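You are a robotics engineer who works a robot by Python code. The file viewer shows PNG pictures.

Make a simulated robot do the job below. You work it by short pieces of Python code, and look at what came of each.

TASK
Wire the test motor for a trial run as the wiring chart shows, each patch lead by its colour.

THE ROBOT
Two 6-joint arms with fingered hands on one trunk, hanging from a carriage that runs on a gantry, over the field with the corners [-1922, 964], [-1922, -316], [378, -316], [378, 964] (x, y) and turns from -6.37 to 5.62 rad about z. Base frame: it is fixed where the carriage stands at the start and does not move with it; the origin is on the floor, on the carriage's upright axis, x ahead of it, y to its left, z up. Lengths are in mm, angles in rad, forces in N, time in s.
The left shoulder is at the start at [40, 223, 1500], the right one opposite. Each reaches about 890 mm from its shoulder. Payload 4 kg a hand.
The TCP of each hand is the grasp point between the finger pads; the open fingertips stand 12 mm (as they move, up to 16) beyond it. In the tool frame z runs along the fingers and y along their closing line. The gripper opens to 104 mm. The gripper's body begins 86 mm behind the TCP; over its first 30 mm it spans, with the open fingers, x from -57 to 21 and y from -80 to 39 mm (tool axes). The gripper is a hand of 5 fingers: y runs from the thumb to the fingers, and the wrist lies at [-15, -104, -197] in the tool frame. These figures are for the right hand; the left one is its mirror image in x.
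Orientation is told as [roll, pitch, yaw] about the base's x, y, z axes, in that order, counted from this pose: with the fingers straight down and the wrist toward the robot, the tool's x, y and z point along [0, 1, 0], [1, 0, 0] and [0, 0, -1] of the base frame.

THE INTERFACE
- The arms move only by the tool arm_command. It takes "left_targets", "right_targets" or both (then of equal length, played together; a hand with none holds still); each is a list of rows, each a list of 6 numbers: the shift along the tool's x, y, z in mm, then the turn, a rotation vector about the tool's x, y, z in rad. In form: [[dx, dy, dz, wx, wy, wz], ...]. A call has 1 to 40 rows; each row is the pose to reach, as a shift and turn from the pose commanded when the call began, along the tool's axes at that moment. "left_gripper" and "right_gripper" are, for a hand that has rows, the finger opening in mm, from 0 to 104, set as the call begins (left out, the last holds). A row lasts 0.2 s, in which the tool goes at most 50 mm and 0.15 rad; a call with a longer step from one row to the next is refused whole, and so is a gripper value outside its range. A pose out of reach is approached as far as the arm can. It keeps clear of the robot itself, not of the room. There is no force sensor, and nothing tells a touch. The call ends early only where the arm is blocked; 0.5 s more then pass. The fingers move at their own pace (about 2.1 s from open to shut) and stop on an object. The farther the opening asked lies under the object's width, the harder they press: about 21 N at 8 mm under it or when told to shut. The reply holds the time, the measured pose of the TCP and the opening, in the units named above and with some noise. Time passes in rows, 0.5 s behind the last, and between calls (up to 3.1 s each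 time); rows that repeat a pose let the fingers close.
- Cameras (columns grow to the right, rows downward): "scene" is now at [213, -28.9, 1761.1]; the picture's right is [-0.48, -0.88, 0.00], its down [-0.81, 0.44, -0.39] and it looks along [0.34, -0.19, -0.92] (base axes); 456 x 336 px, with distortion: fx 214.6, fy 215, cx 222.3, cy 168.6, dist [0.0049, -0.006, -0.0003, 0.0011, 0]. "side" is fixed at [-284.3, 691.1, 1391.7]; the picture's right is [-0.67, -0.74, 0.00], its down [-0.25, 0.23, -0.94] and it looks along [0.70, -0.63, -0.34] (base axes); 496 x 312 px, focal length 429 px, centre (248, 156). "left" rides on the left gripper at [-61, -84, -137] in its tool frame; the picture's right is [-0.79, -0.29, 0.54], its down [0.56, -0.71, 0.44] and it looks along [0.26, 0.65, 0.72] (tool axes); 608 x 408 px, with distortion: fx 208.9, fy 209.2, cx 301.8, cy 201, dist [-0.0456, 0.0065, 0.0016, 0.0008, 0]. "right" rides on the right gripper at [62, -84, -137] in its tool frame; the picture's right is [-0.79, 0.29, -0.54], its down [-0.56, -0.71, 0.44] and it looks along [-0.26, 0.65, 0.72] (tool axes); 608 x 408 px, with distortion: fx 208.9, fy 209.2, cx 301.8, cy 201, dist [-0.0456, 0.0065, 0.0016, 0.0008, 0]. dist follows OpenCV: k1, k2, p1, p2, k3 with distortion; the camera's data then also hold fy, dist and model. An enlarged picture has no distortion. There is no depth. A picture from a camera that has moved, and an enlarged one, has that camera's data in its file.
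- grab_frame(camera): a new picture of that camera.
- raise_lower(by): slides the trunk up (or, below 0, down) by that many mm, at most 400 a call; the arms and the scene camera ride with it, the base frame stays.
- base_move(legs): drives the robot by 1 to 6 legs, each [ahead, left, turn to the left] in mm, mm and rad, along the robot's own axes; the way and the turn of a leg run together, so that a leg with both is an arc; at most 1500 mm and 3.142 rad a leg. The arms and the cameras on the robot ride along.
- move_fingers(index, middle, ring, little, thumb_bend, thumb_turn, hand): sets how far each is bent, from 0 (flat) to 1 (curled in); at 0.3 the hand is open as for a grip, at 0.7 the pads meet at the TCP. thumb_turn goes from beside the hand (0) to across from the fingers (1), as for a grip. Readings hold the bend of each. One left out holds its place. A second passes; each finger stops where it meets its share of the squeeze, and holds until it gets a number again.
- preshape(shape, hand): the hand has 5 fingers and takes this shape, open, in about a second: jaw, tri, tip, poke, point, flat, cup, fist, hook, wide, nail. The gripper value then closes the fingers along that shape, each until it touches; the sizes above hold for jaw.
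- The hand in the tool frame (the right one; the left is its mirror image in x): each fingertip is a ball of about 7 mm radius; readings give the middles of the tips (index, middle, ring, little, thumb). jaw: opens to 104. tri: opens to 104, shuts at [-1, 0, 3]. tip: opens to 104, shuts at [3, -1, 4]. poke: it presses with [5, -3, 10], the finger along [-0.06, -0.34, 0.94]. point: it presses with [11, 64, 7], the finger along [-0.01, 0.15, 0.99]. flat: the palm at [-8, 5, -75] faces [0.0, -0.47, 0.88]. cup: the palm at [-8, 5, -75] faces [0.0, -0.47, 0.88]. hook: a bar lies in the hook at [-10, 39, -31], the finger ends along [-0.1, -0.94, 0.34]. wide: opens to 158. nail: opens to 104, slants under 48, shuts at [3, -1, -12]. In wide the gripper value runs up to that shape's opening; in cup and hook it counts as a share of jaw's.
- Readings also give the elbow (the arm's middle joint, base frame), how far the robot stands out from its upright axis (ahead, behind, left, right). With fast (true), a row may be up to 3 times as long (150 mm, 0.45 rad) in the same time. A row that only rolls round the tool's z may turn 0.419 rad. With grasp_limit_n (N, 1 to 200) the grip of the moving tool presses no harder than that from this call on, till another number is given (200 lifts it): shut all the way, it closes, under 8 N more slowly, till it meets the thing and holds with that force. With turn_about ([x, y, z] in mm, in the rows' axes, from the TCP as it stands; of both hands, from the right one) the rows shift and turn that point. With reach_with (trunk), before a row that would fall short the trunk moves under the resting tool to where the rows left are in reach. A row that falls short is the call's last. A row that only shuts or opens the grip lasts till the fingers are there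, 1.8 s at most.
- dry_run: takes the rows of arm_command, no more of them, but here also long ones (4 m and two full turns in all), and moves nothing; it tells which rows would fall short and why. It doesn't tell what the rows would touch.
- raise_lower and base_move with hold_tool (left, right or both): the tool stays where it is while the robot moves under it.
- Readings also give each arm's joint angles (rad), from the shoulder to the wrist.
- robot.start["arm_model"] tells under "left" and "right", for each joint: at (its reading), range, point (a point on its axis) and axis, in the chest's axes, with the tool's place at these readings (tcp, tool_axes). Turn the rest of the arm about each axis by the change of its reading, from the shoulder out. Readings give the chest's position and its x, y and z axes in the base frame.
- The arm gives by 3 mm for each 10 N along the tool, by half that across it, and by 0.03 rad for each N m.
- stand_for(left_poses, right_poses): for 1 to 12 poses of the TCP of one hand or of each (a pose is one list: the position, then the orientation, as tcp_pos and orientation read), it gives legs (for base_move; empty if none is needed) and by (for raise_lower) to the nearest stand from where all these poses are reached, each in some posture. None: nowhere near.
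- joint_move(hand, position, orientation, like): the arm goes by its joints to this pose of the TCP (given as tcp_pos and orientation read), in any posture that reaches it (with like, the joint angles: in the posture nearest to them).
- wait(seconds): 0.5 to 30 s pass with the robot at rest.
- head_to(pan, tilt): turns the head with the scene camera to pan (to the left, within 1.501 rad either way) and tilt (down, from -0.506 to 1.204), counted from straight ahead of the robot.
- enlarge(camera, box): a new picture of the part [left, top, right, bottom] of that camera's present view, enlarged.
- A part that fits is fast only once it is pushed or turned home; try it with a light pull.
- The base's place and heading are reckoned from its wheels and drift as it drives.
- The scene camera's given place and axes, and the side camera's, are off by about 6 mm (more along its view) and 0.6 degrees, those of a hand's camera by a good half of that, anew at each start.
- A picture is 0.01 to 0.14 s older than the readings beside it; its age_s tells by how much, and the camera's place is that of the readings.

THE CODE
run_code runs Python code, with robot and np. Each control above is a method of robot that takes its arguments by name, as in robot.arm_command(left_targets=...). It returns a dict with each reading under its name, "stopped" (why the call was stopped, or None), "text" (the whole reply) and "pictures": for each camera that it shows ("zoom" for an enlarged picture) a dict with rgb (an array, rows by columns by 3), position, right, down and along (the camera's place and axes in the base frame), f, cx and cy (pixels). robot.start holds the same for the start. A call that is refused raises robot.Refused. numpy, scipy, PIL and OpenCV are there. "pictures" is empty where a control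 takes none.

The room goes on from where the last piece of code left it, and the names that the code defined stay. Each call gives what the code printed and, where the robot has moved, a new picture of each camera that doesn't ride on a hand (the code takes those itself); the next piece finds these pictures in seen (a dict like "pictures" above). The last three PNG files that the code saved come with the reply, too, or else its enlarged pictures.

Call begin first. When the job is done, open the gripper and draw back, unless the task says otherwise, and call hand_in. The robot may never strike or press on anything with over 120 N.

Request:
begin()

```text
The code runs in /workdir/runs/start0.
t: 0.0
left_tcp_pos: [621.1, 36.4, 980.6]
left_orientation: [0.006, -0.001, 0.006]
left_grip_width: 103.6
left_shape: jaw
left_bend: [0.3, 0.3, 0.3, 0.3, 0.3, 0.98]
left_fingertips: [[-11.0, 56.9, 2.5], [9.7, 58.7, 4.5], [30.9, 58.5, 0.1], [55.4, 54.9, -18.0], [-0.5, -58.8, 2.2]]
left_joint angles: [0.461, -0.22, 0.0, 1.103, 2.861, 0.93, -3.011]
left_elbow: [216.2, 147.6, 1212.9]
right_tcp_pos: [444.8, -408.4, 1062.1]
right_orientation: [-0.001, 0.0, 0.0]
right_grip_width: 103.7
right_shape: jaw
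right_bend: [0.3, 0.3, 0.3, 0.3, 0.3, 0.98]
right_fingertips: [[11.0, 57.6, 3.1], [-10.3, 58.7, 3.8], [-30.9, 58.8, 0.4], [-55.2, 55.3, -18.1], [-0.2, -59.0, 2.2]]
right_joint angles: [-0.162, 0.613, 0.0, 1.997, 0.454, -1.133, 0.265]
right_elbow: [25.3, -423.1, 1215.9]
trunk travel left (down, up): [-673.0, 127.0]
robot x, y, heading: [0.4, -1.7, 0.0]
stands out: [698.0, 94.0, 289.0, 495.0]
chest position: [0.0, -0.3, 1500.4]
chest axes: [[1.0, 0.0, 0.0], [0.0, 1.0, 0.0], [0.0, 0.0, 1.0]]
head pan, tilt: [-0.499, 1.171]
at 0 s; pictures: scene, side
```

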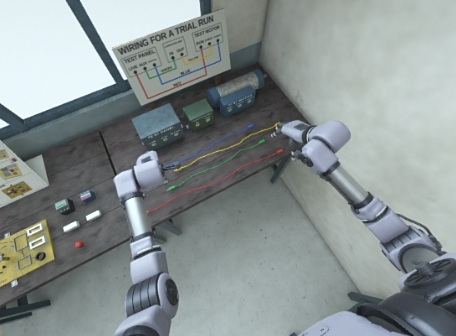

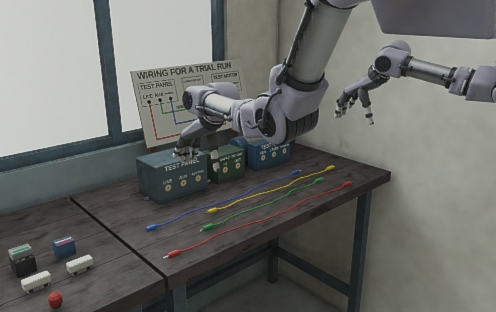

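```python
from PIL import Image
import cv2, json
def save(p,name):
    Image.fromarray(np.asarray(p['rgb']).astype(np.uint8)).save(name)
print(robot.start.keys())
r=robot.enlarge(camera='scene',box=[105,5,240,110]); save(r['pictures']['zoom'],'z1.png')
print({k:v for k,v in r['pictures']['zoom'].items() if k!='rgb'}, r['pictures']['zoom']['rgb'].shape)
r=robot.enlarge(camera='scene',box=[125,65,275,160]); save(r['pictures']['zoom'],'z2.png')
r=robot.enlarge(camera='side',box=[130,130,310,230]); save(r['pictures']['zoom'],'z3.png')
print(robot.start['arm_model'])
```

```text
dict_keys(['stopped', 'text', 't', 'left_tcp_pos', 'left_orientation', 'left_grip_width', 'left_shape', 'left_bend', 'left_fingertips', 'left_joint angles', 'left_elbow', 'right_tcp_pos', 'right_orientation', 'right_grip_width', 'right_shape', 'right_bend', 'right_fingertips', 'right_joint angles', 'right_elbow', 'trunk travel left (down, up)', 'robot x, y, heading', 'stands out', 'chest position', 'chest axes', 'head pan, tilt', 'pictures', 'arm_model'])
{'position': array([ 213. ,  -28.9, 1761.1]), 'right': array([-0.4785, -0.8781,  0.    ]), 'down': array([-0.8086,  0.4406, -0.3898]), 'along': array([ 0.3423, -0.1865, -0.9209]), 'f': 683.1, 'cx': 387.0, 'cy': 520.0, 'age_s': 0.107} (334, 456, 3)
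{'left': {'at': [0.46077, -0.21956, 0.0, 1.10252, 2.8599, 0.93113, -3.00999], 'range': [[-1.15192, 2.96706], [-0.40143, 2.56563], [0.0, 0.0], [0.03491, 2.51327], [-2.86234, 2.86234], [-2.00713, 2.00713], [-3.00197, 3.00197]], 'point': [[40.0, 152.4, 0.0], [40.0, 223.0, 0.0], [84.8, 200.5, -90.2], [216.4, 148.0, -287.4], [314.3, 132.4, -316.9], [517.2, 49.7, -321.7], [550.3, 50.2, -365.6]], 'axis': [[0.0, -1.0, 0.0], [0.8957, 0.0, 0.4446], [0.0, 0.0, 0.0], [-0.0968, -0.976, 0.1951], [-0.9952, 0.0983, -0.0021], [0.0978, 0.9916, 0.0852], [-0.6024, -0.0092, 0.7981]], 'slides': [False, False, False, False, False, False, False], 'tcp': [621.9, 36.7, -519.0], 'tool_axes': [[-0.007, 1.0, 0.0062], [1.0, 0.007, 0.0009], [0.0008, 0.0062, -1.0]]}, 'right': {'at': [-0.16232, 0.61244, 0.0, 1.99631, 0.45448, -1.13202, 0.26477], 'range': [[-1.15192, 2.96706], [-0.40143, 2.56563], [0.0, 0.0], [0.03491, 2.51327], [-2.86234, 2.86234], [-2.00713, 2.00713], [-3.00197, 3.00197]], 'point': [[40.0, -152.3, 0.0], [40.0, -223.0, 0.0], [26.3, -282.3, -83.3], [24.4, -420.8, -282.7], [127.3, -413.2, -288.6], [340.6, -423.8, -239.7], [373.7, -423.8, -283.6]], 'axis': [[0.0, -1.0, 0.0], [-0.9868, 0.0, 0.1616], [0.0, 0.0, 0.0], [0.0929, -0.8182, 0.5674], [0.9534, 0.2374, 0.1861], [0.2095, -0.965, 0.1576], [0.6015, 0.0001, -0.7989]], 'slides': [False, False, False, False, False, False, False], 'tcp': [445.0, -408.7, -437.0], 'tool_axes': [[-0.0004, 1.0, -0.0002], [1.0, 0.0004, -0.0004], [-0.0004, -0.0002, -1.0]]}}
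at 0 s; pictures: z1.png, z2.png, z3.png
```

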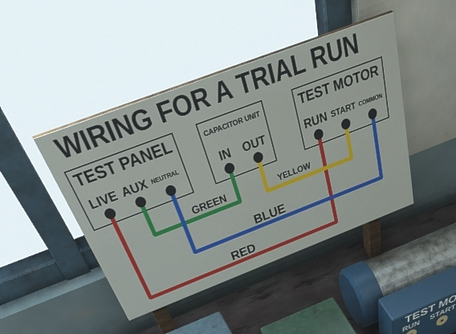

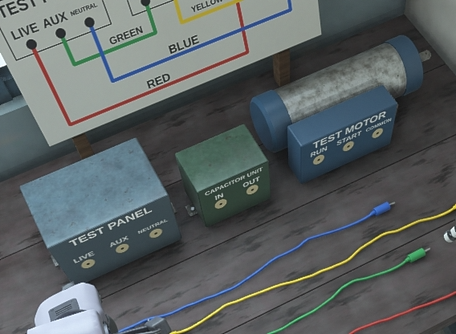

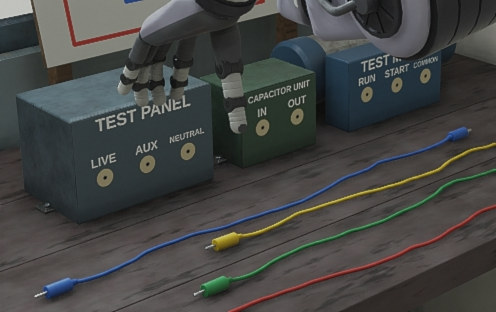

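```python
for c in ['left','right']:
    r=robot.grab_frame(camera=c); p=r['pictures'][c]; save(p,c+'.png')
    print({k:v for k,v in p.items() if k!='rgb'})
r=robot.enlarge(camera='side',box=[130,140,400,290]); save(r['pictures']['zoom'],'z3.png')
print(r['text'])
```

```text
{'position': array([ 539. ,  -27. , 1116.4]), 'right': array([-0.2828, -0.7873, -0.5478]), 'down': array([-0.7092,  0.5561, -0.4333]), 'along': array([ 0.6458,  0.266 , -0.7157]), 'f': 208.9, 'cx': 301.8, 'cy': 201.0, 'fy': 209.2, 'dist': array([-0.0456,  0.0065,  0.0016,  0.0008,  0.    ]), 'model': 'radial', 'age_s': 0.09}
{'position': array([ 360.1, -346.4, 1198.5]), 'right': array([ 0.289 , -0.7889,  0.5422]), 'down': array([-0.7065, -0.558 , -0.4354]), 'along': array([ 0.6461, -0.2572, -0.7187]), 'f': 208.9, 'cx': 301.8, 'cy': 201.0, 'fy': 209.2, 'dist': array([-0.0456,  0.0065,  0.0016,  0.0008,  0.    ]), 'model': 'radial', 'age_s': 0.113}
1.84 times; it has an f, cx and cy of its own
at 0 s; pictures: left.png, right.png, z3.png
```

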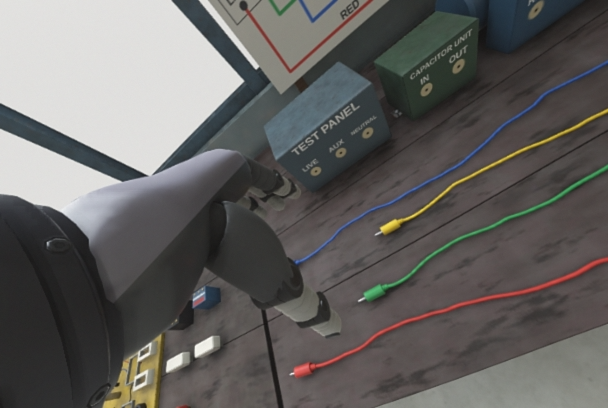

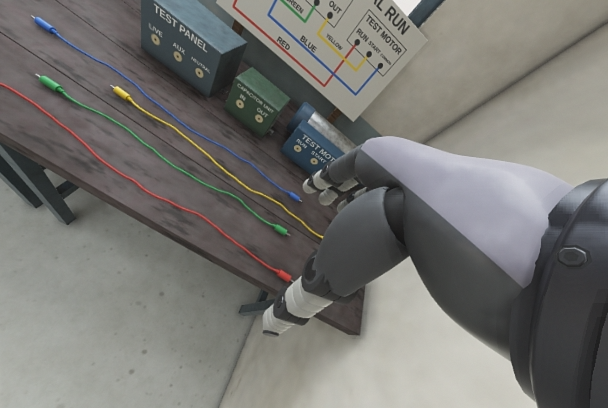

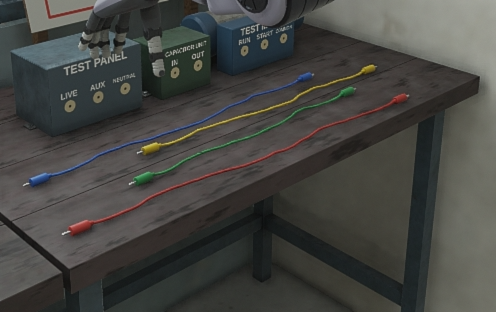

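```python
from scipy.spatial.transform import Rotation as Rot
np.set_printoptions(precision=2,suppress=True,linewidth=150)
def ray(p,u,v):
    f=p['f']; fy=p.get('fy',f)
    if 'dist' in p and p['dist'] is not None:
        K=np.array([[f,0,p['cx']],[0,fy,p['cy']],[0,0,1.]])
        xy=cv2.undistortPointsIter(np.array([[[u,v]]],float),K,np.array(p['dist'],float),None,None,(cv2.TERM_CRITERIA_COUNT|cv2.TERM_CRITERIA_EPS,50,1e-9))[0,0]
    else: xy=np.array([(u-p['cx'])/f,(v-p['cy'])/fy])
    d=np.array(p['along'])+xy[0]*np.array(p['right'])+xy[1]*np.array(p['down'])
    return np.array(p['position'],float), d/np.linalg.norm(d)
def proj(p,X):
    d=np.array(X,float)-p['position']
    c=np.array([d@p['right'],d@p['down'],d@p['along']])
    x,y=c[0]/c[2],c[1]/c[2]
    if 'dist' in p and p['dist'] is not None:
        k1,k2,p1,p2,k3=p['dist']; r2=x*x+y*y; s=1+k1*r2+k2*r2*r2+k3*r2**3
        x,y=x*s+2*p1*x*y+p2*(r2+2*x*x), y*s+p1*(r2+2*y*y)+2*p2*x*y
    return np.array([p['f']*x+p['cx'],p.get('fy',p['f'])*y+p['cy']])
def tri(rays):
    A=np.zeros((3,3));b=np.zeros(3)
    for o,d in rays:
        M=np.eye(3)-np.outer(d,d);A+=M;b+=M@o
    X=np.linalg.solve(A,b)
    return X,[round(float(np.linalg.norm(np.cross(X-o,d))),1) for o,d in rays]
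def onplane(p,u,v,val,ax=2):
    o,d=ray(p,u,v); return o+d*(val-o[ax])/d[ax]
def zoom(cam,box,name=None):
    p=robot.enlarge(camera=cam,box=[int(b) for b in box])['pictures']['zoom']
    if name: save(p,name)
    return p
def grab(cam,name=None):
    p=robot.grab_frame(camera=cam)['pictures'][cam]
    if name: save(p,name)
    return p
zl=zoom('left',[270,0,570,200],'a.png')
zr=zoom('right',[130,10,370,180],'b.png')
zs=zoom('side',[140,135,300,225],'c.png')
for p in (zl,zr,zs): print({k:v for k,v in p.items() if k!='rgb'},p['rgb'].shape)
```

```text
{'position': array([ 539. ,  -27. , 1116.4]), 'right': array([-0.28, -0.79, -0.55]), 'down': array([-0.71,  0.56, -0.43]), 'along': array([ 0.65,  0.27, -0.72]), 'f': 391.6, 'cx': 62.6, 'cy': 411.0, 'age_s': 0.09} (410, 608, 3)
{'position': array([ 360.1, -346.4, 1198.5]), 'right': array([ 0.29, -0.79,  0.54]), 'down': array([-0.71, -0.56, -0.44]), 'along': array([ 0.65, -0.26, -0.72]), 'f': 466.7, 'cx': 429.9, 'cy': 456.7, 'age_s': 0.113} (410, 608, 3)
{'position': array([-284.3,  691.1, 1391.7]), 'right': array([-0.67, -0.74,  0.  ]), 'down': array([-0.25,  0.23, -0.94]), 'along': array([ 0.7 , -0.63, -0.34]), 'f': 1328.7, 'cx': 334.8, 'cy': 81.6, 'age_s': 0.103} (312, 496, 3)
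at 0 s; pictures: a.png, b.png, c.png
```

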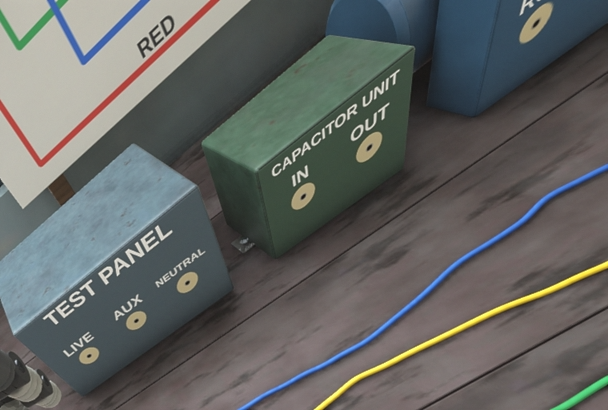

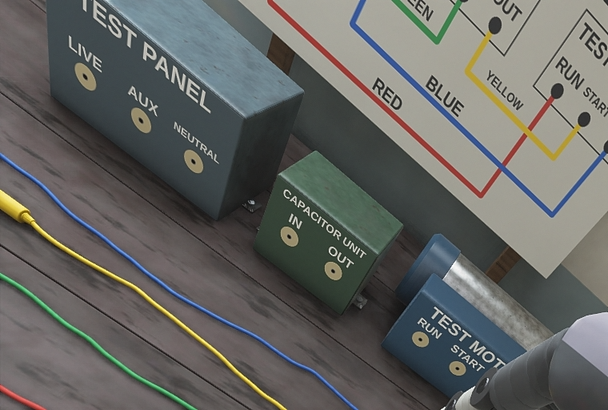

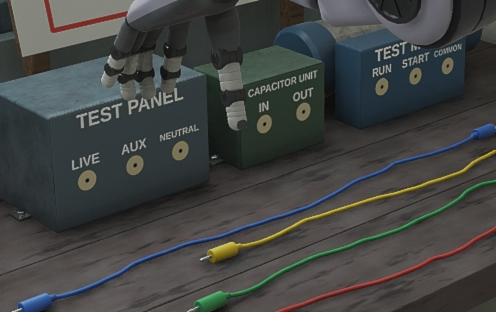

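```python
obs={'LIVE':[(zl,89.5,355),(zr,86,77),(zs,87,180.5)],
'AUX':[(zl,136.5,320.5),(zr,141,120),(zs,135,165.5)],
'NEU':[(zl,187.5,282.5),(zr,193,161),(zs,180.5,151)],
'IN':[(zl,303,196),(zr,290,236.5),(zs,264,124)],
'OUT':[(zl,369,147),(zr,333,270.5),(zs,303.5,112)],
'RUN':[(zl,535.5,23),(zr,420.5,339.5),(zs,381.5,87)],
'START':[(zr,457,368),(zs,415,76)],
'pcorner':[(zl,233,291),(zr,218,220),(zs,209,186)],
'ptop':[(zl,197,184),(zr,250,116),(zs,207,76)],
}
for k,o in obs.items(): print(k,*tri([ray(*a) for a in o]),'| hands',*tri([ray(*a) for a in o[:2]]))
pl=grab('left');pr=grab('right');ps=zoom('side',[130,140,400,290])
for k,o in {'yel':[(pl,390,227),(pr,121,93),(ps,151,149)],'grn':[(pl,374,293),(pr,50,83),(ps,143,179)],'red':[(pl,302,370),(ps,79,227)],
 'blue':[(pr,45,25),(ps,39,180)],'blueR':[(pr,295,197),(ps,304,77)],'grnR':[(pr,281,230),(ps,347,92)],'redR':[(pr,283,276),(ps,400,99)]}.items(): print(k,*tri([ray(*a) for a in o]))
```

```text
LIVE [838.59  25.44 829.33] [2.9, 5.2, 7.3] | hands [842.72  27.59 830.41] [1.9, 1.9]
AUX [838.36 -34.03 829.28] [3.2, 5.4, 7.7] | hands [842.99 -31.85 830.15] [2.0, 2.0]
NEU [838.65 -93.91 829.04] [3.6, 5.3, 8.0] | hands [843.56 -91.84 829.74] [1.8, 1.8]
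IN [ 842.16 -215.27  827.11] [3.8, 5.2, 8.1] | hands [ 847.08 -213.5   827.69] [1.8, 1.8]
OUT [ 842.01 -275.4   826.84] [4.0, 5.4, 8.7] | hands [ 846.69 -273.59  827.97] [1.5, 1.5]
RUN [ 845.52 -408.79  824.36] [3.6, 5.1, 8.4] | hands [ 849.09 -406.84  826.1 ] [1.2, 1.2]
START [ 839.57 -467.36  827.15] [6.4, 6.4] | hands [ 839.57 -467.36  827.15] [6.4, 6.4]
pcorner [ 843.69 -132.39  775.52] [3.7, 8.4, 10.8] | hands [ 847.89 -130.09  778.53] [3.4, 3.4]
ptop [ 842.88 -135.21  908.34] [4.6, 8.6, 10.5] | hands [ 850.91 -132.83  909.06] [3.9, 3.9]
yel [679.5  -28.29 785.9 ] [3.5, 4.8, 8.1]
grn [606.1   43.68 785.36] [2.7, 4.8, 7.2]
red [554.1  193.66 784.15] [4.3, 4.3]
blue [711.25 164.44 786.11] [6.0, 6.0]
blueR [ 728.55 -474.35  779.47] [4.6, 4.6]
grnR [ 616.84 -476.78  778.8 ] [4.6, 4.6]
redR [ 522.68 -523.65  778.67] [3.7, 3.7]
at 0 s; pictures: 013_zoom.png
```

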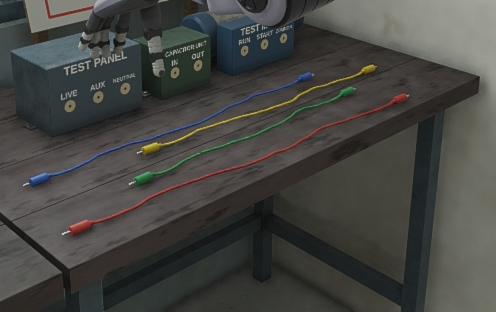

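```python
for sh in ['tip','nail','tri']:
    r=robot.preshape(shape=sh,hand='right'); print(sh,r['right_fingertips'],r['right_bend'],r['right_grip_width'])
    r=robot.arm_command(right_targets=[[0]*6]*3,right_gripper=16)
    r=robot.wait(seconds=1.5); print('  16:',r['right_fingertips'],r['right_bend'],r['right_grip_width'])
print(r['text'])
a=zoom('side',[310,60,410,140],'a.png')
b=grab('right','b.png')
c=zoom('scene',[220,60,380,200],'c.png')
```

```text
tip [[11.1, 57.1, 3.1], [-10.2, -2.5, -43.8], [-26.2, -7.8, -50.4], [-41.9, -10.0, -54.7], [-0.2, -59.0, 2.2]] [0.32, 0.9, 0.92, 0.92, 0.3, 0.98] 99.1
  16: [[7.1, 13.7, 4.0], [-9.5, -4.0, -46.7], [-26.5, -6.8, -55.7], [-42.2, -9.1, -61.3], [0.4, -16.6, 3.8]] [0.65, 0.93, 0.95, 0.96, 0.63, 1.0] 17.2
nail [[10.6, 56.8, 3.9], [-9.5, -4.0, -46.7], [-26.5, -6.8, -55.7], [-42.2, -9.1, -61.3], [-0.2, -59.6, 1.7]] [0.31, 0.93, 0.95, 0.96, 0.33, 0.98] 98.4
  16: [[7.3, 13.6, -12.3], [-9.5, -4.0, -46.7], [-26.2, -7.1, -54.0], [-41.9, -10.2, -62.4], [1.2, -15.8, -12.8]] [0.73, 0.93, 0.95, 0.96, 0.5, 1.0] 16.3
tri [[11.1, 55.8, 3.7], [-10.0, 52.5, 4.2], [-26.2, -7.1, -54.0], [-41.9, -10.2, -62.4], [0.3, -57.4, 2.1]] [0.33, 0.35, 0.95, 0.96, 0.36, 0.98] 92.1
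  16: [[6.8, 16.0, 3.5], [-9.4, 14.9, 4.3], [-26.2, -7.1, -54.0], [-41.9, -10.2, -62.4], [0.2, -16.4, 3.4]] [0.64, 0.64, 0.95, 0.96, 0.64, 1.0] 15.9
t: 15.1
left_tcp_pos: [621.1, 36.4, 980.6]
left_orientation: [0.006, -0.001, 0.006]
left_grip_width: 103.6
left_shape: jaw
left_bend: [0.3, 0.3, 0.3, 0.3, 0.3, 0.98]
left_fingertips: [[-11.0, 56.9, 2.5], [9.7, 58.7, 4.5], [30.9, 58.5, 0.1], [55.4, 54.9, -18.0], [-0.5, -58.8, 2.2]]
left_joint angles: [0.461, -0.22, 0.0, 1.103, 2.861, 0.93, -3.011]
left_elbow: [216.2, 147.6, 1212.9]
right_tcp_pos: [444.8, -408.3, 1062.1]
right_orientation: [-0.001, 0.0, 0.0]
right_grip_width: 15.9
right_shape: tri
right_bend: [0.64, 0.64, 0.95, 0.96, 0.64, 1.0]
right_fingertips: [[6.8, 16.0, 3.5], [-9.4, 14.9, 4.3], [-26.2, -7.1, -54.0], [-41.9, -10.2, -62.4], [0.2, -16.4, 3.4]]
right_joint angles: [-0.162, 0.613, 0.0, 1.997, 0.454, -1.133, 0.265]
right_elbow: [25.3, -423.1, 1215.9]
trunk travel left (down, up): [-673.0, 127.0]
robot x, y, heading: [0.4, -1.7, 0.0]
stands out: [698.0, 94.0, 289.0, 495.0]
chest position: [0.0, -0.3, 1500.4]
chest axes: [[1.0, 0.0, 0.0], [0.0, 1.0, 0.0], [0.0, 0.0, 1.0]]
head pan, tilt: [-0.499, 1.171]
at 15 s; pictures: scene, side, a.png, b.png, c.png
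```

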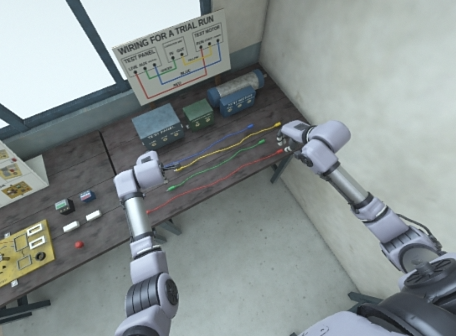

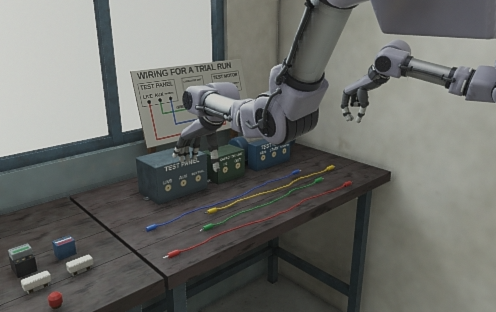

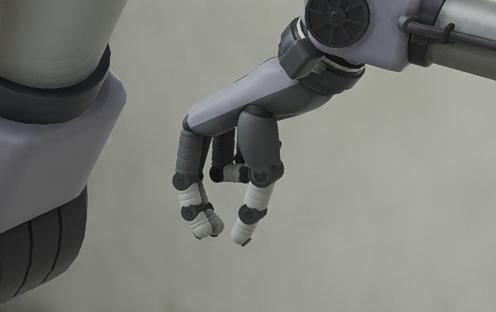

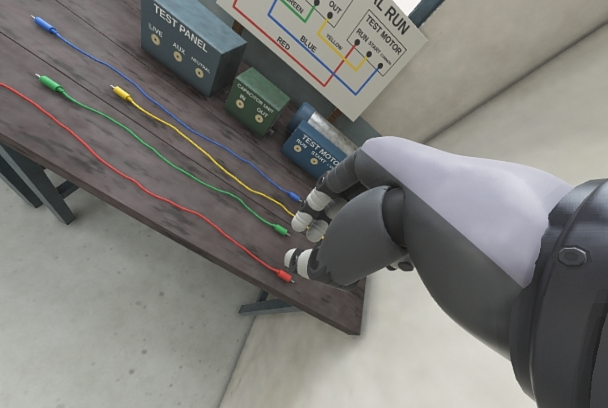

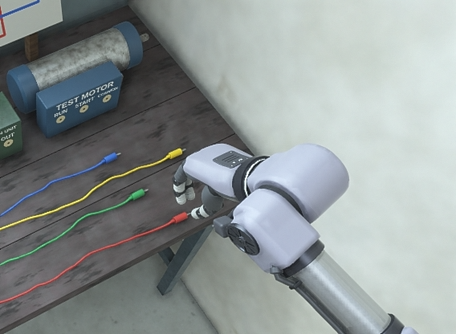

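```python
sc=seen['scene']; sd=seen['side']
print('floor/wall',onplane(sc,281,180,0),onplane(sc,340,268,0))
print('table',onplane(c,137,0,775),onplane(c,250,150,775),onplane(sd,391,172,775),onplane(sd,168,280,775), onplane(sd,320,149,775))
print('plugs R',[onplane(c,*uv,783) for uv in [(110,158),(176,153),(138,194),(180,218)]])
print('motor sockets',[onplane(c,*uv,847,0) for uv in [(60,118),(84,109),(107,99)]])
AM=robot.start['arm_model']
R0=np.array([[0,1,0],[1,0,0],[0,0,-1.]]).T
def Rori(o): return Rot.from_euler('xyz',o).as_matrix()@R0
def oriR(R): return Rot.from_matrix(R@R0.T).as_euler('xyz')
def fk(h,q,full=False):
    m=AM[h]; R=np.eye(3); t=np.zeros(3); pts=[]
    for i in range(7):
        p=np.array(m['point'][i]); a=np.array(m['axis'][i])
        pts.append(R@p+t)
        if np.linalg.norm(a)<.5: continue
        Ri=Rot.from_rotvec(a/np.linalg.norm(a)*(q[i]-m['at'][i])).as_matrix()
        t=t+R@(p-Ri@p); R=R@Ri
    P=R@np.array(m['tcp'])+t; T=R@np.array(m['tool_axes']).T
    return (P,T,np.array(pts)) if full else (P,T)
print(fk('left',AM['left']['at'])[1], Rori(robot.start['left_orientation']))
from scipy.optimize import least_squares
idx=[0,1,3,4,5,6]
def ik(h,P,T,base,q0=None,n=12,rng=np.random.default_rng(0)):
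    # base=(x,y,z,heading)
    Rb=Rot.from_euler('z',base[3]).as_matrix(); Pc=Rb.T@(np.array(P)-np.array(base[:3])); Tc=Rb.T@T
    rg=np.array(AM[h]['range'])[idx]; sols=[]
    def res(x):
        q=np.zeros(7);q[idx]=x;p,t=fk(h,q)
        return np.r_[(p-Pc)/200,Rot.from_matrix(t@Tc.T).as_rotvec()]
    for k in range(n):
        x0=np.clip(np.array(q0)[idx],rg[:,0]+1e-3,rg[:,1]-1e-3) if (q0 is not None and k==0) else rng.uniform(rg[:,0],rg[:,1])
        s=least_squares(res,x0,bounds=(rg[:,0],rg[:,1]),max_nfev=60)
        if s.cost<1e-6 and not any(np.abs(s.x-z[0][idx]).max()<.02 for z in sols):
            q=np.zeros(7);q[idx]=s.x
            pts=fk(h,q,True)[2]@Rb.T+np.array(base[:3])
            sols.append((q,float(np.minimum(s.x-rg[:,0],rg[:,1]-s.x).min()),pts))
    return sols
import time;t0=time.time()
for s in ik('right',[444.8,-408.3,1062.1],R0,(0,0,1500,0)): print(s[0],s[1])
print(time.time()-t0)
```

```text
floor/wall [ 528.58 -782.76   -0.  ] [-255.17 -770.12    0.  ]
table [1114.44 -804.95  775.  ] [ 589.96 -775.43  775.  ] [ 479.7  -752.19  775.  ] [473.39 256.   775.  ] [ 838.76 -767.48  775.  ]
plugs R [array([ 720.82, -478.59,  783.  ]), array([ 660.67, -617.03,  783.  ]), array([ 611.95, -483.56,  783.  ]), array([ 519.17, -530.59,  783.  ])]
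motor sockets [array([ 847.  , -418.76,  819.43]), array([ 847.  , -481.98,  813.16]), array([ 847.  , -543.71,  812.08])]
[[-0.01  1.    0.  ]
 [ 1.    0.01  0.01]
 [ 0.01  0.   -1.  ]] [[-0.01  1.    0.  ]
 [ 1.    0.01  0.01]
 [ 0.01  0.   -1.  ]]
[-0.14  0.95  0.    1.74 -2.31  0.89 -2.96] 0.03825368921604255
[-0.16  0.61  0.    2.    0.45 -1.13  0.26] 0.5179783489669125
0.8944118022918701
at 15 s; pictures: none, as the robot has not moved
```

```python
def Rz(a): return Rot.from_euler('z',a).as_matrix()
def Ry(a): return Rot.from_euler('y',a).as_matrix()
def Rx(a): return Rot.from_euler('x',a).as_matrix()
def Tgrip(h,pin_az,tilt):
    # pin on index side, pointing to azimuth pin_az; fingers leaning toward the pin by tilt
    base=Rz(-np.pi/2)@R0 if h=='right' else Rz(np.pi/2)@R0   # pin -> +x
    return Rz(pin_az)@Ry(-tilt)@base
print(Tgrip('right',0,.2))
def chain(h,poses,base,n=8):
    out=[]
    for s in ik(h,*poses[0],base,n=n):
        q=s[0];ok=True;qs=[s]
        for (P0,T0),(P1,T1) in zip(poses[:-1],poses[1:]):
            rv=Rot.from_matrix(T1@T0.T).as_rotvec()
            for a in (.33,.66,1):
                z=ik(h,np.array(P0)*(1-a)+np.array(P1)*a,Rot.from_rotvec(rv*a).as_matrix()@T0,base,q0=q,n=1)
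                if not z or np.abs(z[0][0]-q).max()>1.2: ok=False;break
                q=z[0][0];qs.append(z[0])
            if not ok:break
        if ok: out.append(qs)
    return out
t=.17
for base in [(250,y,z,hd) for y in (100,300) for z in (1400,1550) for hd in (0,-.5)]:
    o=chain('right',[((711,164,787),Tgrip('right',np.pi/2,t)),((825,-92,829),Tgrip('right',0,t))],base)
    print('R',base,[(qs[0][0],qs[-1][0],round(min(s[1] for s in qs),2),qs[-1][2][3]) for qs in o])
for base in [(x,-310,z,hd) for x in (150,300) for z in (1400,1550) for hd in (0,-.5,-1.)]:
    o=chain('left',[((724,-476,787),Tgrip('left',-np.pi/2,t)),((825,-527,829),Tgrip('left',0,t))],base)
    print('L',base,[(qs[0][0],qs[-1][0],round(min(s[1] for s in qs),2),qs[-1][2][3]) for qs in o])
```

```text
[[ 0.98  0.    0.2 ]
 [ 0.   -1.    0.  ]
 [ 0.2   0.   -0.98]]
R (250, 100, 1400, 0) []
R (250, 100, 1400, -0.5) []
R (250, 100, 1550, 0) []
R (250, 100, 1550, -0.5) []
R (250, 300, 1400, 0) [(array([-0.04, -0.25,  0.  ,  1.46, -0.08, -0.77,  0.  ]), array([ 0.51,  0.03,  0.  ,  0.72, -0.69, -1.16,  1.88]), 0.15, array([ 483.26,   67.26, 1113.92]))]
R (250, 300, 1400, -0.5) []
R (250, 300, 1550, 0) []
R (250, 300, 1550, -0.5) []
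L (150, -310, 1400, 0) []
L (150, -310, 1400, -0.5) []
L (150, -310, 1400, -1.0) []
L (150, -310, 1550, 0) []
L (150, -310, 1550, -0.5) []
L (150, -310, 1550, -1.0) []
L (300, -310, 1400, 0) []
L (300, -310, 1400, -0.5) []
L (300, -310, 1400, -1.0) [(array([-0.28, -0.18,  0.  ,  1.54, -0.8 , -0.86,  1.38]), array([ 0.5 , -0.09,  0.  ,  0.78, -0.51, -1.79,  2.71]), 0.2, array([ 586.56, -399.81, 1113.35])), (array([-0.29,  0.12,  0.  ,  1.79,  2.72,  1.06, -1.9 ]), array([ 0.48,  0.11,  0.  ,  1.  ,  2.73,  1.91, -0.64]), 0.1, array([ 640.39, -357.15, 1109.84]))]
L (300, -310, 1550, 0) []
L (300, -310, 1550, -0.5) []
L (300, -310, 1550, -1.0) []
at 15 s; pictures: none, as the robot has not moved
```

```python
def rodr(a,th):
    K=np.array([[0,-a[2],a[1]],[a[2],0,-a[0]],[-a[1],a[0],0]])
    return np.eye(3)+np.sin(th)[:,None,None]*K+(1-np.cos(th))[:,None,None]*(K@K)
def fkb(h,X):
    m=AM[h];N=len(X);R=np.tile(np.eye(3),(N,1,1));t=np.zeros((N,3));pts=[];axs=[]
    for j,i in enumerate(idx):
        p=np.array(m['point'][i]);a=np.array(m['axis'][i]);a=a/np.linalg.norm(a)
        pts.append(R@p+t);axs.append(R@a)
        Ri=rodr(a,X[:,j]-m['at'][i])
        t=t+np.einsum('nij,nj->ni',R,p-Ri@p);R=R@Ri
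    return R@np.array(m['tcp'])+t,R@np.array(m['tool_axes']).T,np.stack(pts,1),np.stack(axs,1)
def ikb(h,P,T,B,X0,it=25):
    Rb=rodr(np.array([0,0,1.]),B[:,3]);Pc=np.einsum('nji,nj->ni',Rb,np.array(P,float)-B[:,:3]);Tc=np.transpose(Rb,(0,2,1))@T
    rg=np.array(AM[h]['range'])[idx];X=X0.copy()
    for k in range(it):
        p,t,pts,axs=fkb(h,X)
        e=np.c_[(Pc-p)/300,Rot.from_matrix(Tc@np.transpose(t,(0,2,1))).as_rotvec()]
        J=np.concatenate([np.cross(axs,p[:,None]-pts)/300,axs],2).transpose(0,2,1)
        d=np.linalg.solve(J.transpose(0,2,1)@J+1e-3*np.eye(6),(J.transpose(0,2,1)@e[:,:,None]))[:,:,0]
        d*=np.minimum(1,.5/(np.abs(d).max(1)+1e-9))[:,None]
        X=np.clip(X+d,rg[:,0],rg[:,1])
    ok=np.linalg.norm(e,axis=1)<3e-3
    mar=np.minimum(X-rg[:,0],rg[:,1]-X); mar[:,3]-=0.0
    mar=np.minimum(mar.min(1),X[:,2]-.3)
    mar=np.minimum(mar,np.abs(X[:,4])-.15)
    return X,ok,mar,np.einsum('nij,nkj->nki',Rb,pts)+B[:,None,:3]
def scan(h,poses,B,seeds=None,top=8,show=True):
    if seeds is None:
        s=1 if h=='right' else -1
        seeds=np.array([[0,.3,1.5,0,-1,0],[0,.3,1.5,0,-1,2.],[0,.3,1.5,0,-1,-2.],[0,.3,1.5,2,1,-2],[0,.3,1.5,-2,1,2],[0,.3,1.5,2,1,1],[0,.3,1.5,-2,1,-1]])
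    B=np.array(B,float);BB=np.repeat(B,len(seeds),0);X=np.tile(seeds,(len(B),1)).astype(float)
    X,ok,mar,pts=ikb(h,*poses[0],BB,X,30)
    key=np.c_[BB,np.round(X,1)][ok];_,u=np.unique(key,axis=0,return_index=True)
    BB=BB[ok][u];X=X[ok][u];mar=mar[ok][u];Xs=[X];ymin=pts[ok][u][:,:,1].min(1)
    alive=np.ones(len(X),bool)
    if len(X)==0: print('none');return []
    for (P0,T0),(P1,T1) in zip(poses[:-1],poses[1:]):
        rv=Rot.from_matrix(T1@T0.T).as_rotvec()
        for a in (.25,.5,.75,1):
            X,ok,m2,pts=ikb(h,np.array(P0)*(1-a)+np.array(P1)*a,Rot.from_rotvec(rv*a).as_matrix()@T0,BB,X,10)
            alive&=ok;mar=np.minimum(mar,m2);ymin=np.minimum(ymin,pts[:,:,1].min(1))
        Xs.append(X)
    mar[~alive]=-9
    o=np.argsort(-mar)[:top];res=[]
    for i in o:
        if mar[i]>-1:
            res.append((BB[i],mar[i],[x[i] for x in Xs]))
            if show: print(BB[i],'m%.2f'%mar[i],'ymin%.0f'%ymin[i],*[x[i] for x in Xs],'elb',pts[i,2].round())
    if not res: print('none')
    return res
G=[(x,y,z,hd) for x in (150,260,370) for y in (-310,-200,-100,0,100,200,300,400,500) for z in (1300,1400,1500,1600) for hd in (-1.2,-.9,-.6,-.3,0,.3,.6,.9)]
t0=time.time()
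print('R NEU');scan('right',[((711,164,787),Tgrip('right',np.pi/2,t)),((825,-92,829),Tgrip('right',0,t))],G)
print('L COM');scan('left',[((724,-476,787),Tgrip('left',-np.pi/2,t)),((825,-527,829),Tgrip('left',0,t))],G)
print('R COM');scan('right',[((724,-476,787),Tgrip('right',-np.pi/2,t)),((825,-527,829),Tgrip('right',0,t))],G)
print('L NEU');scan('left',[((711,164,787),Tgrip('left',np.pi/2,t)),((825,-92,829),Tgrip('left',0,t))],G)
print(time.time()-t0)
```

```text
R NEU
[ 260.  500. 1300.    0.] m0.57 ymin-21 [-0.12  0.34  1.83  0.44 -1.04  0.12] [ 0.55  0.39  0.87 -0.3  -1.2   1.53] elb [ 493.  147. 1045.]
[ 150.   400.  1300.     0.3] m0.51 ymin-21 [-0.1   0.39  1.75  0.28 -0.98  0.45] [ 0.53  0.51  0.81 -0.22 -1.29  1.73] elb [ 473.   90. 1056.]
[ 150.   200.  1400.     0.6] m0.51 ymin-35 [-0.11  0.11  1.46 -0.22 -0.74  0.82] [ 0.23  0.45  0.97 -0.21 -1.4   2.14] elb [ 476.  -28. 1105.]
[ 150.   300.  1400.     0.6] m0.51 ymin-21 [-0.27  0.34  1.53 -0.02 -0.66  0.86] [ 0.14  0.61  0.91 -0.05 -1.26  2.09] elb [ 478.   16. 1125.]
[ 370.  500. 1400.    0.] m0.51 ymin-21 [-0.4   0.32  1.75  0.46 -0.69  0.02] [ 0.18  0.42  1.05 -0.25 -1.08  1.69] elb [ 497.  136. 1097.]
[ 150.   200.  1400.     0.9] m0.51 ymin-106 [-0.44  0.38  1.58 -0.27 -0.71  1.37] [-0.32  0.79  1.27  0.29 -1.4   2.49] elb [ 512.  -96. 1160.]
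[ 260.   400.  1400.     0.3] m0.51 ymin-21 [-0.36  0.26  1.68  0.15 -0.66  0.45] [ 0.12  0.5   1.07 -0.18 -1.22  1.92] elb [ 476.   60. 1104.]
[ 260.   400.  1300.     0.3] m0.48 ymin-21 [-0.44  0.4   2.03  0.16 -0.91  0.6 ] [ 0.02  0.66  1.45 -0.01 -1.52  1.9 ] elb [ 460.    8. 1028.]
L COM
[ 260.  -310.  1400.    -1.2] m0.14 ymin-631 [-0.37  0.06  1.62 -0.62 -0.96  1.58] [ 0.38  0.16  0.96 -0.27 -1.86  2.72] elb [ 588. -391. 1095.]
[ 260.  -310.  1400.    -0.9] m0.08 ymin-631 [-0.17  0.12  1.68  2.78  1.02 -2.02] [ 0.72  0.06  0.59  2.66  1.72 -0.63] elb [ 630. -385. 1161.]
[ 370.  -200.  1400.    -1.2] m0.08 ymin-631 [-0.19 -0.29  1.42 -0.99 -0.97  1.63] [ 0.6  -0.1   0.63 -0.4  -1.82  2.93] elb [ 641. -372. 1134.]
[ 370.  -310.  1500.    -1.2] m0.06 ymin-631 [-0.34 -0.14  1.18 -1.12 -0.72  2.03] [ 0.34 -0.03  0.69 -0.37 -1.62  2.94] elb [ 634. -405. 1186.]
[ 150.  -310.  1300.    -1.2] m0.06 ymin-631 [-0.33  0.44  1.85 -0.21 -1.22  1.51] [ 0.57  0.35  0.9  -0.21 -1.95  2.54] elb [ 554. -410. 1043.]
[ 370.  -310.  1400.    -0.9] m0.06 ymin-631 [-0.37 -0.15  1.83  2.53  0.95 -2.05] [ 0.4  -0.1   1.12  2.53  1.95 -0.66] elb [ 644. -351. 1097.]
[ 260.  -310.  1300.    -0.6] m0.05 ymin-631 [-0.06 -0.19  1.84  2.72  1.14 -2.51] [ 0.96 -0.23  0.43  2.46  1.78 -0.72] elb [ 616. -378. 1133.]
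[ 370.  -200.  1400.    -1.2] m0.05 ymin-631 [-0.21 -0.06  1.74  2.5   1.17 -1.76] [ 0.58  0.1   0.82  2.81  1.92 -0.42] elb [ 701. -342. 1129.]
R COM
[ 260.  -200.  1400.     0.9] m0.36 ymin-562 [-0.46  0.89  1.01 -1.85  1.49  0.34] [-0.75  1.14  1.44 -2.5   1.21 -0.43] elb [ 657. -562. 1274.]
[ 370.   100.  1300.     0.3] m0.27 ymin-458 [-0.2   1.07  1.   -2.18  1.74 -0.15] [-0.78  1.52  1.34 -2.3   0.86 -0.9 ] elb [ 585. -427. 1267.]
[ 370.     0.  1400.     0.6] m0.24 ymin-484 [-0.54  0.94  0.96 -1.95  1.42  0.04] [-0.91  1.22  1.38 -2.57  0.91 -0.55] elb [ 649. -470. 1303.]
[ 370.  -310.  1300.     0.9] m0.23 ymin-675 [-0.72  1.02  1.77 -1.74  1.44  0.98] [-0.86  1.34  2.09 -2.4   1.59  0.07] elb [ 806. -657. 1225.]
[ 370.   100.  1400.     0.6] m0.22 ymin-456 [-0.42  0.95  0.52 -1.95  1.35 -0.34] [-0.92  1.18  1.03 -2.39  0.61 -0.84] elb [ 638. -372. 1296.]
[ 260.  -100.  1300.     0.6] m0.21 ymin-544 [-0.29  1.05  1.17 -1.95  1.77  0.27] [-0.74  1.5   1.53 -2.3   1.17 -0.58] elb [ 617. -542. 1261.]
[ 370.   200.  1300.     0.3] m0.18 ymin-456 [ 0.09  1.06  0.48 -2.42  1.61 -0.54] [-0.58  1.36  0.93 -2.17  0.71 -1.42] elb [ 559. -327. 1222.]
[ 260.  -100.  1400.     0.9] m0.18 ymin-482 [-0.57  0.94  0.81 -1.73  1.39  0.08] [-0.97  1.21  1.26 -2.36  0.89 -0.47] elb [ 660. -472. 1306.]
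L NEU
[ 260.  -200.  1400.    -1.2] m0.17 ymin-196 [-0.98  0.84  0.81 -1.3   1.15 -0.02] [-0.63  1.01  1.56 -2.48  1.52 -0.2 ] elb [ 724.   27. 1234.]
[ 260.  -100.  1400.    -1.2] m0.16 ymin-196 [-0.94  0.9   1.06 -1.4   1.15  0.29] [-0.3   0.81  1.52 -2.7   1.78 -0.33] elb [ 699.   72. 1164.]
[ 260.  -310.  1400.    -0.9] m0.16 ymin-247 [-0.56  0.92  0.47 -1.68  1.34 -0.25] [-0.45  0.94  1.55 -2.71  1.55 -0.51] elb [ 638.   18. 1203.]
[ 150.  -100.  1400.    -1.2] m0.14 ymin-196 [-0.51  0.91  0.49 -1.56  1.43  0.01] [-0.09  0.86  1.14 -2.72  1.64 -0.58] elb [ 620.   28. 1175.]
[ 370.  -310.  1400.    -0.9] m0.06 ymin-247 [-0.99  0.89  0.94 -1.51  1.1  -0.03] [-0.66  0.85  1.84 -2.8   1.64 -0.31] elb [ 701.   49. 1203.]
[ 150.  -200.  1300.    -0.9] m0.04 ymin-196 [-0.54  1.17  0.79 -1.58  1.57  0.07] [ 0.04  0.89  1.44 -2.82  1.88 -0.79] elb [ 584.   44. 1086.]
[ 260. -310. 1300.    0.] m0.02 ymin-216 [ 0.69  0.24  0.64 -0.08 -1.96  2.98] [ 0.43 -0.31  1.1  -0.95 -1.51  1.79] elb [ 465. -194. 1016.]
[ 150.     0.  1300.    -1.2] m0.02 ymin-196 [-1.02  1.3   1.16 -1.04  1.24  0.39] [ 0.15  0.86  1.3  -2.8   1.99 -0.62] elb [ 637.   79. 1081.]
6.90178108215332
at 15 s; pictures: none, as the robot has not moved
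```

```python
ST={'r':None}
def upd(r):
    ST['r']=r
    if r.get('stopped'): print('STOPPED:',r['stopped'])
    return r
def pose(h):
    r=ST['r']; return np.array(r[h+'_tcp_pos'],float),Rori(r[h+'_orientation'])
def basenow():
    r=ST['r'];c=r['chest position'];a=r['chest axes'][0];return np.array([c[0],c[1],c[2],np.arctan2(a[1],a[0])])
def rows_to(P0,T0,P,T,step=30,rstep=.1):
    d=T0.T@(np.array(P,float)-P0); w=Rot.from_matrix(T0.T@T).as_rotvec()
    n=int(max(1,np.ceil(np.linalg.norm(d)/step),np.ceil(np.linalg.norm(w)/rstep)))
    return [list(map(float,np.r_[d,w]*(i+1)/n)) for i in range(n)]
def goto(h,P,T=None,grip=None,step=30,rstep=.1,quiet=False,**kw):
    P0,T0=pose(h)
    if T is None:T=T0
    rows=rows_to(P0,T0,P,T,step,rstep)
    if len(rows)>40: rows=[list(np.array(rows[-1])*(i+1)/40) for i in range(40)]
    a={h+'_targets':rows}
    if grip is not None:a[h+'_gripper']=grip
    r=upd(robot.arm_command(**a,**kw))
    P1,T1=pose(h);e=P1-np.array(P);w=Rot.from_matrix(T1@T.T).as_rotvec()
    if not quiet or np.linalg.norm(e)>4: print(h,'at',P1,'err',e,'rot err',np.round(w*1000),'grip',r[h+'_grip_width'],'q',np.array(r[h+'_joint angles']))
    return r
def status():
    r=ST['r']
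    print('base',basenow(),'out',r['stands out'],'t',r['t'])
    for h in('left','right'): print(h,r[h+'_tcp_pos'],r[h+'_orientation'],r[h+'_grip_width'],r[h+'_joint angles'],'elb',r[h+'_elbow'])
upd(robot.raise_lower(by=100));status()
r=upd(robot.joint_move(hand='left',position=[430,330,1180],orientation=[0,0,0],like=[-.16,.5,0,2.0,-.4,-1.1,-.2]));print(r['text'])
```

```text
base [   0.9   -0.7 1598.9    0. ] out [698.0, 94.0, 289.0, 494.0] t 16.8
left [622.5, 37.4, 1081.0] [0.006, -0.001, 0.006] 103.6 [0.461, -0.218, 0.0, 1.1, 2.859, 0.929, -3.009] elb [219.4, 149.5, 1312.2]
right [446.5, -408.5, 1162.0] [-0.001, 0.0, 0.0] 15.9 [-0.162, 0.611, 0.0, 1.995, 0.454, -1.131, 0.264] elb [25.7, -417.8, 1316.1]
t: 21.3
left_tcp_pos: [431.0, 330.2, 1180.4]
left_orientation: [0.003, 0.003, -0.001]
left_grip_width: 103.7
left_shape: jaw
left_bend: [0.3, 0.3, 0.3, 0.3, 0.3, 0.98]
left_fingertips: [[-11.0, 56.9, 2.5], [9.7, 58.7, 4.5], [30.9, 58.5, 0.1], [55.4, 54.9, -18.0], [-0.5, -58.8, 2.2]]
left_joint angles: [-0.131, 0.307, 0.0, 2.15, 0.222, -1.356, 0.169]
left_elbow: [26.0, 325.6, 1267.1]
right_tcp_pos: [446.5, -408.7, 1162.4]
right_orientation: [-0.001, 0.0, 0.0]
right_grip_width: 15.9
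right_shape: tri
right_bend: [0.64, 0.64, 0.95, 0.96, 0.64, 1.0]
right_fingertips: [[6.8, 16.0, 3.5], [-9.4, 14.9, 4.3], [-26.2, -7.1, -54.0], [-41.9, -10.2, -62.4], [0.2, -16.4, 3.4]]
right_joint angles: [-0.162, 0.611, 0.0, 1.995, 0.454, -1.131, 0.264]
right_elbow: [24.1, -416.9, 1318.2]
trunk travel left (down, up): [-773.0, 27.0]
robot x, y, heading: [0.4, -1.7, 0.0]
stands out: [506.0, 94.0, 393.0, 494.0]
chest position: [0.7, -0.7, 1599.6]
chest axes: [[1.0, 0.0, 0.0], [0.0, 1.0, 0.0], [0.0, 0.0, 1.0]]
head pan, tilt: [-0.499, 1.171]
at 21 s; pictures: scene, side
```

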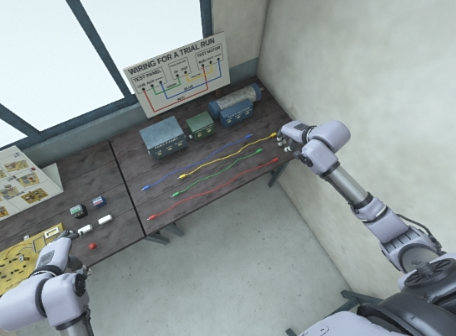

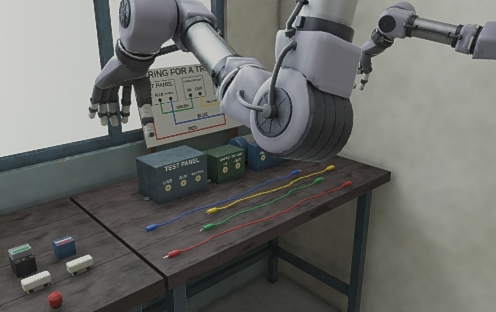

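```python
ref0=zoom('scene',[120,70,300,230],'a.png')
G2=[(x,y,z,hd) for x in (150,200,250,300,350) for y in (200,250,300,350,400,450) for z in (1300,1350,1400) for hd in (-.2,-.1,0,.1,.2,.3)]
def best(res):
    d={}
    for b,m,xs in res:
        k=tuple(b)
        if k not in d: d[k]=(m,xs)
    return d
seedR=np.array([[0,.3,1.5,0,-1,0]])
A=[best(scan('right',[(pp,Tgrip('right',np.pi/2,t)),(ss,Tgrip('right',0,t))],G2,seeds=seedR,top=9999,show=False)) for pp,ss in [((711,164,787),(825,-92,829)),((606,43,787),(825,-32,829)),((554,193,787),(825,27,829)),((680,-28,787),(825,-273,829))]]
Lc=best(scan('left',[((740,260,850),Rz(-.6)@R0)],G2,seeds=seedR,top=9999,show=False))
tot=[(min([a.get(k,(-1,))[0] for a in A[:3]]+[Lc.get(k,(-1,))[0]]),k) for k in map(tuple,np.array(G2,float))]
for m,k in sorted(tot,reverse=True)[:12]: print(np.array(k),round(m,2),[round(a.get(k,(-1,))[0],2) for a in A],Lc[k][1] if k in Lc else None)
```

```text
[ 350.   450.  1400.     0.3] -1 [np.float64(0.32), -1, np.float64(0.06), -1] None
[ 350.   450.  1400.     0.2] -1 [np.float64(0.43), np.float64(-0.04), np.float64(0.19), np.float64(0.02)] None
[ 350.   450.  1400.     0.1] -1 [np.float64(0.52), np.float64(0.12), np.float64(0.3), -1] None
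[ 350.  450. 1400.    0.] -1 [np.float64(0.56), np.float64(0.28), np.float64(0.39), -1] None
[ 350.   450.  1400.    -0.1] -1 [np.float64(0.47), np.float64(0.43), np.float64(0.39), -1] None
[ 350.   450.  1400.    -0.2] -1 [np.float64(0.39), np.float64(0.43), np.float64(0.3), -1] None
[ 350.   450.  1350.     0.3] -1 [np.float64(0.41), -1, np.float64(0.06), -1] None
[ 350.   450.  1350.     0.2] -1 [np.float64(0.53), -1, np.float64(0.15), np.float64(-0.13)] None
[ 350.   450.  1350.     0.1] -1 [np.float64(0.56), np.float64(0.09), np.float64(0.23), np.float64(0.12)] None
[ 350.  450. 1350.    0.] -1 [np.float64(0.59), np.float64(0.27), np.float64(0.32), np.float64(0.29)] None
[ 350.   450.  1350.    -0.1] -1 [np.float64(0.48), np.float64(0.45), np.float64(0.37), np.float64(-0.05)] None
[ 350.   450.  1350.    -0.2] -1 [np.float64(0.38), np.float64(0.42), np.float64(0.28), -1] None
at 21 s; pictures: a.png
```

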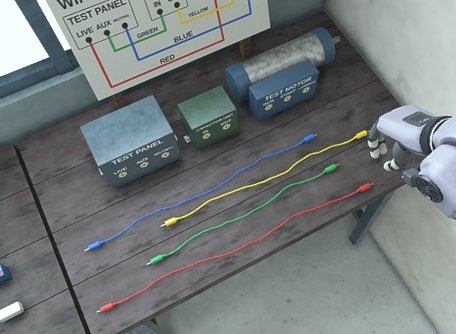

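```python
tot=[(min([a.get(k,(-1,))[0] for a in A[:4]]),k) for k in map(tuple,np.array(G2,float))]
for m,k in sorted(tot,reverse=True)[:10]: print(np.array(k),round(m,2),np.array([a.get(k,(-1,))[0] for a in A]))
CAM={'left':(np.array([-61,-84,-137.]),np.array([[-0.79,-0.29,0.54],[0.56,-0.71,0.44],[0.26,0.65,0.72]])),
     'right':(np.array([62,-84,-137.]),np.array([[-0.79,0.29,-0.54],[-0.56,-0.71,0.44],[-0.26,0.65,0.72]]))}
def viewsearch(h,base,S,camwant,N=400000,top=6,zmin=850,xmax=790,extra=None,seed=0):
    rng=np.random.default_rng(seed);rg=np.array(AM[h]['range'])[idx].copy();rg[:,0]+=.12;rg[:,1]-=.12
    rg[0]=[-.8,1.2];rg[1,1]=1.3;rg[2,0]=.4
    X=rng.uniform(rg[:,0],rg[:,1],(N,6));p,T,pts,_=fkb(h,X)
    Rb=Rz(base[3]);p=p@Rb.T+base[:3];T=Rb@T;pts=pts@Rb.T+base[:3]
    c=p+T@CAM[h][0];d=np.einsum('nji,nj->ni',T,np.array(S)-c)@CAM[h][1].T
    u=302+209*d[:,0]/d[:,2];v=201+209*d[:,1]/d[:,2]
    if h=='right':u=604-u
    ok=(d[:,2]>0)&(u>350)&(u<520)&(v>70)&(v<300)&(p[:,2]>zmin)&(c[:,2]>zmin)&(pts[:,:,2].min(1)>zmin+60)&(p[:,0]<xmax)&(np.abs(X[:,4])>.3)
    if extra is not None: ok&=extra(X,p,T,pts,c)
    cost=np.linalg.norm(c-camwant,axis=1);cost[~ok]=1e9
    out=[]
    for i in np.argsort(cost)[:top]:
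        print('cam',c[i].round(),'tcp',p[i].round(),'ori',oriR(T[i]),'uv',int(u[i]),int(v[i]),'q',X[i],'elb',pts[i,2].round());out.append((p[i],T[i],X[i]))
    return out
o=viewsearch('left',np.array([250,350,1350,0.]),(845,-92,829),np.array([700,250,900]))
```

```text
[ 300.   400.  1350.     0.1] 0.33 [0.5  0.37 0.33 0.37]
[ 200.   350.  1300.     0.3] 0.32 [0.5  0.4  0.32 0.34]
[ 350.  400. 1400.    0.] 0.27 [0.4  0.36 0.29 0.27]
[ 350.  450. 1350.    0.] 0.27 [0.59 0.27 0.32 0.29]
[ 350.  400. 1350.    0.] 0.26 [0.4  0.41 0.26 0.43]
[ 250.   350.  1350.     0.3] 0.26 [0.55 0.34 0.26 0.26]
[ 250.   400.  1300.     0.2] 0.25 [0.53 0.3  0.26 0.25]
[ 250.   400.  1300.     0.1] 0.24 [0.52 0.47 0.28 0.24]
[ 350.   400.  1350.     0.1] 0.24 [0.49 0.25 0.27 0.24]
[ 300.  400. 1300.    0.] 0.23 [0.4  0.4  0.23 0.51]
cam [676. 354. 893.] tcp [602. 201. 918.] ori [ 2.35  0.87 -2.35] uv 510 150 q [ 0.01 -0.27  1.1  -1.98  1.56 -1.54] elb [ 322.  480. 1019.]
cam [658. 370. 906.] tcp [779. 274. 982.] ori [ 1.19 -1.07 -2.01] uv 516 224 q [ 0.17 -0.27  1.   -1.2   1.19  0.42] elb [ 377.  481. 1028.]
cam [741. 375. 918.] tcp [783. 217. 973.] ori [ 1.19 -0.64 -2.48] uv 424 261 q [ 0.55 -0.22  0.57 -1.61  1.5   0.28] elb [ 492.  497. 1080.]
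cam [637. 318. 999.] tcp [700. 257. 852.] ori [-0.71  0.04 -0.27] uv 411 117 q [ 0.05 -0.27  1.38 -2.57  1.02  2.87] elb [ 337.  482. 1020.]
cam [688. 397. 912.] tcp [675. 226. 924.] ori [ 1.39  0.27 -2.66] uv 403 280 q [ 0.11 -0.26  1.28 -2.14  1.57 -0.29] elb [ 358.  486. 1023.]
cam [637. 361. 977.] tcp [778. 272. 937.] ori [ 0.2  -0.69 -1.11] uv 401 166 q [ 0.11 -0.26  1.35 -2.03  0.88  1.45] elb [ 356.  483. 1023.]
at 21 s; pictures: none, as the robot has not moved
```

```python
upd(robot.base_move(legs=[[150,400,0],[150,0,0.1]]));status()
goto('right',[700,50,1250],R0)
goto('left',[700,700,1280],Rz(.1)@R0)
upd(robot.raise_lower(by=-240));status()
upd(robot.head_to(pan=-.8,tilt=1.0))
a=grab('right','a.png');b=grab('left','b.png')
```

```text
base [ 298.6   410.2  1600.2     0.09] out [506.0, 94.0, 393.0, 494.0] t 25.1
left [696.0, 777.4, 1179.9] [0.001, 0.002, 0.091] 103.7 [-0.133, 0.309, 0.0, 2.152, 0.223, -1.356, 0.168] elb [291.9, 738.6, 1271.5]
right [779.6, 43.5, 1162.0] [0.0, 0.0, 0.094] 16.0 [-0.162, 0.611, 0.0, 1.995, 0.454, -1.131, 0.264] elb [361.4, -8.4, 1319.2]
right at [ 714.4   49.7 1232.6] err [ 14.4  -0.3 -17.4] rot err [-2. -4. 20.] grip 16.0 q [-0.64  1.26  0.    2.32  0.32 -0.91  1.09]
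left at [ 699.6  701.3 1281.2] err [-0.4  1.3  1.2] rot err [ 2. -4.  3.] grip 103.7 q [ 0.1  -0.12  0.    2.35 -0.12 -1.79 -0.08]
base [ 299.4   408.7  1360.      0.09] out [502.0, 94.0, 316.0, 630.0] t 31.9
left [700.0, 701.7, 1039.6] [-0.001, -0.002, 0.102] 103.7 [0.099, -0.119, 0.0, 2.346, -0.108, -1.792, -0.08] elb [384.0, 596.8, 1024.6]
right [716.3, 49.1, 993.5] [0.001, -0.007, 0.023] 16.0 [-0.646, 1.264, 0.0, 2.316, 0.321, -0.899, 1.094] elb [351.0, -140.7, 1261.2]
at 33 s; pictures: scene, side, a.png, b.png
```

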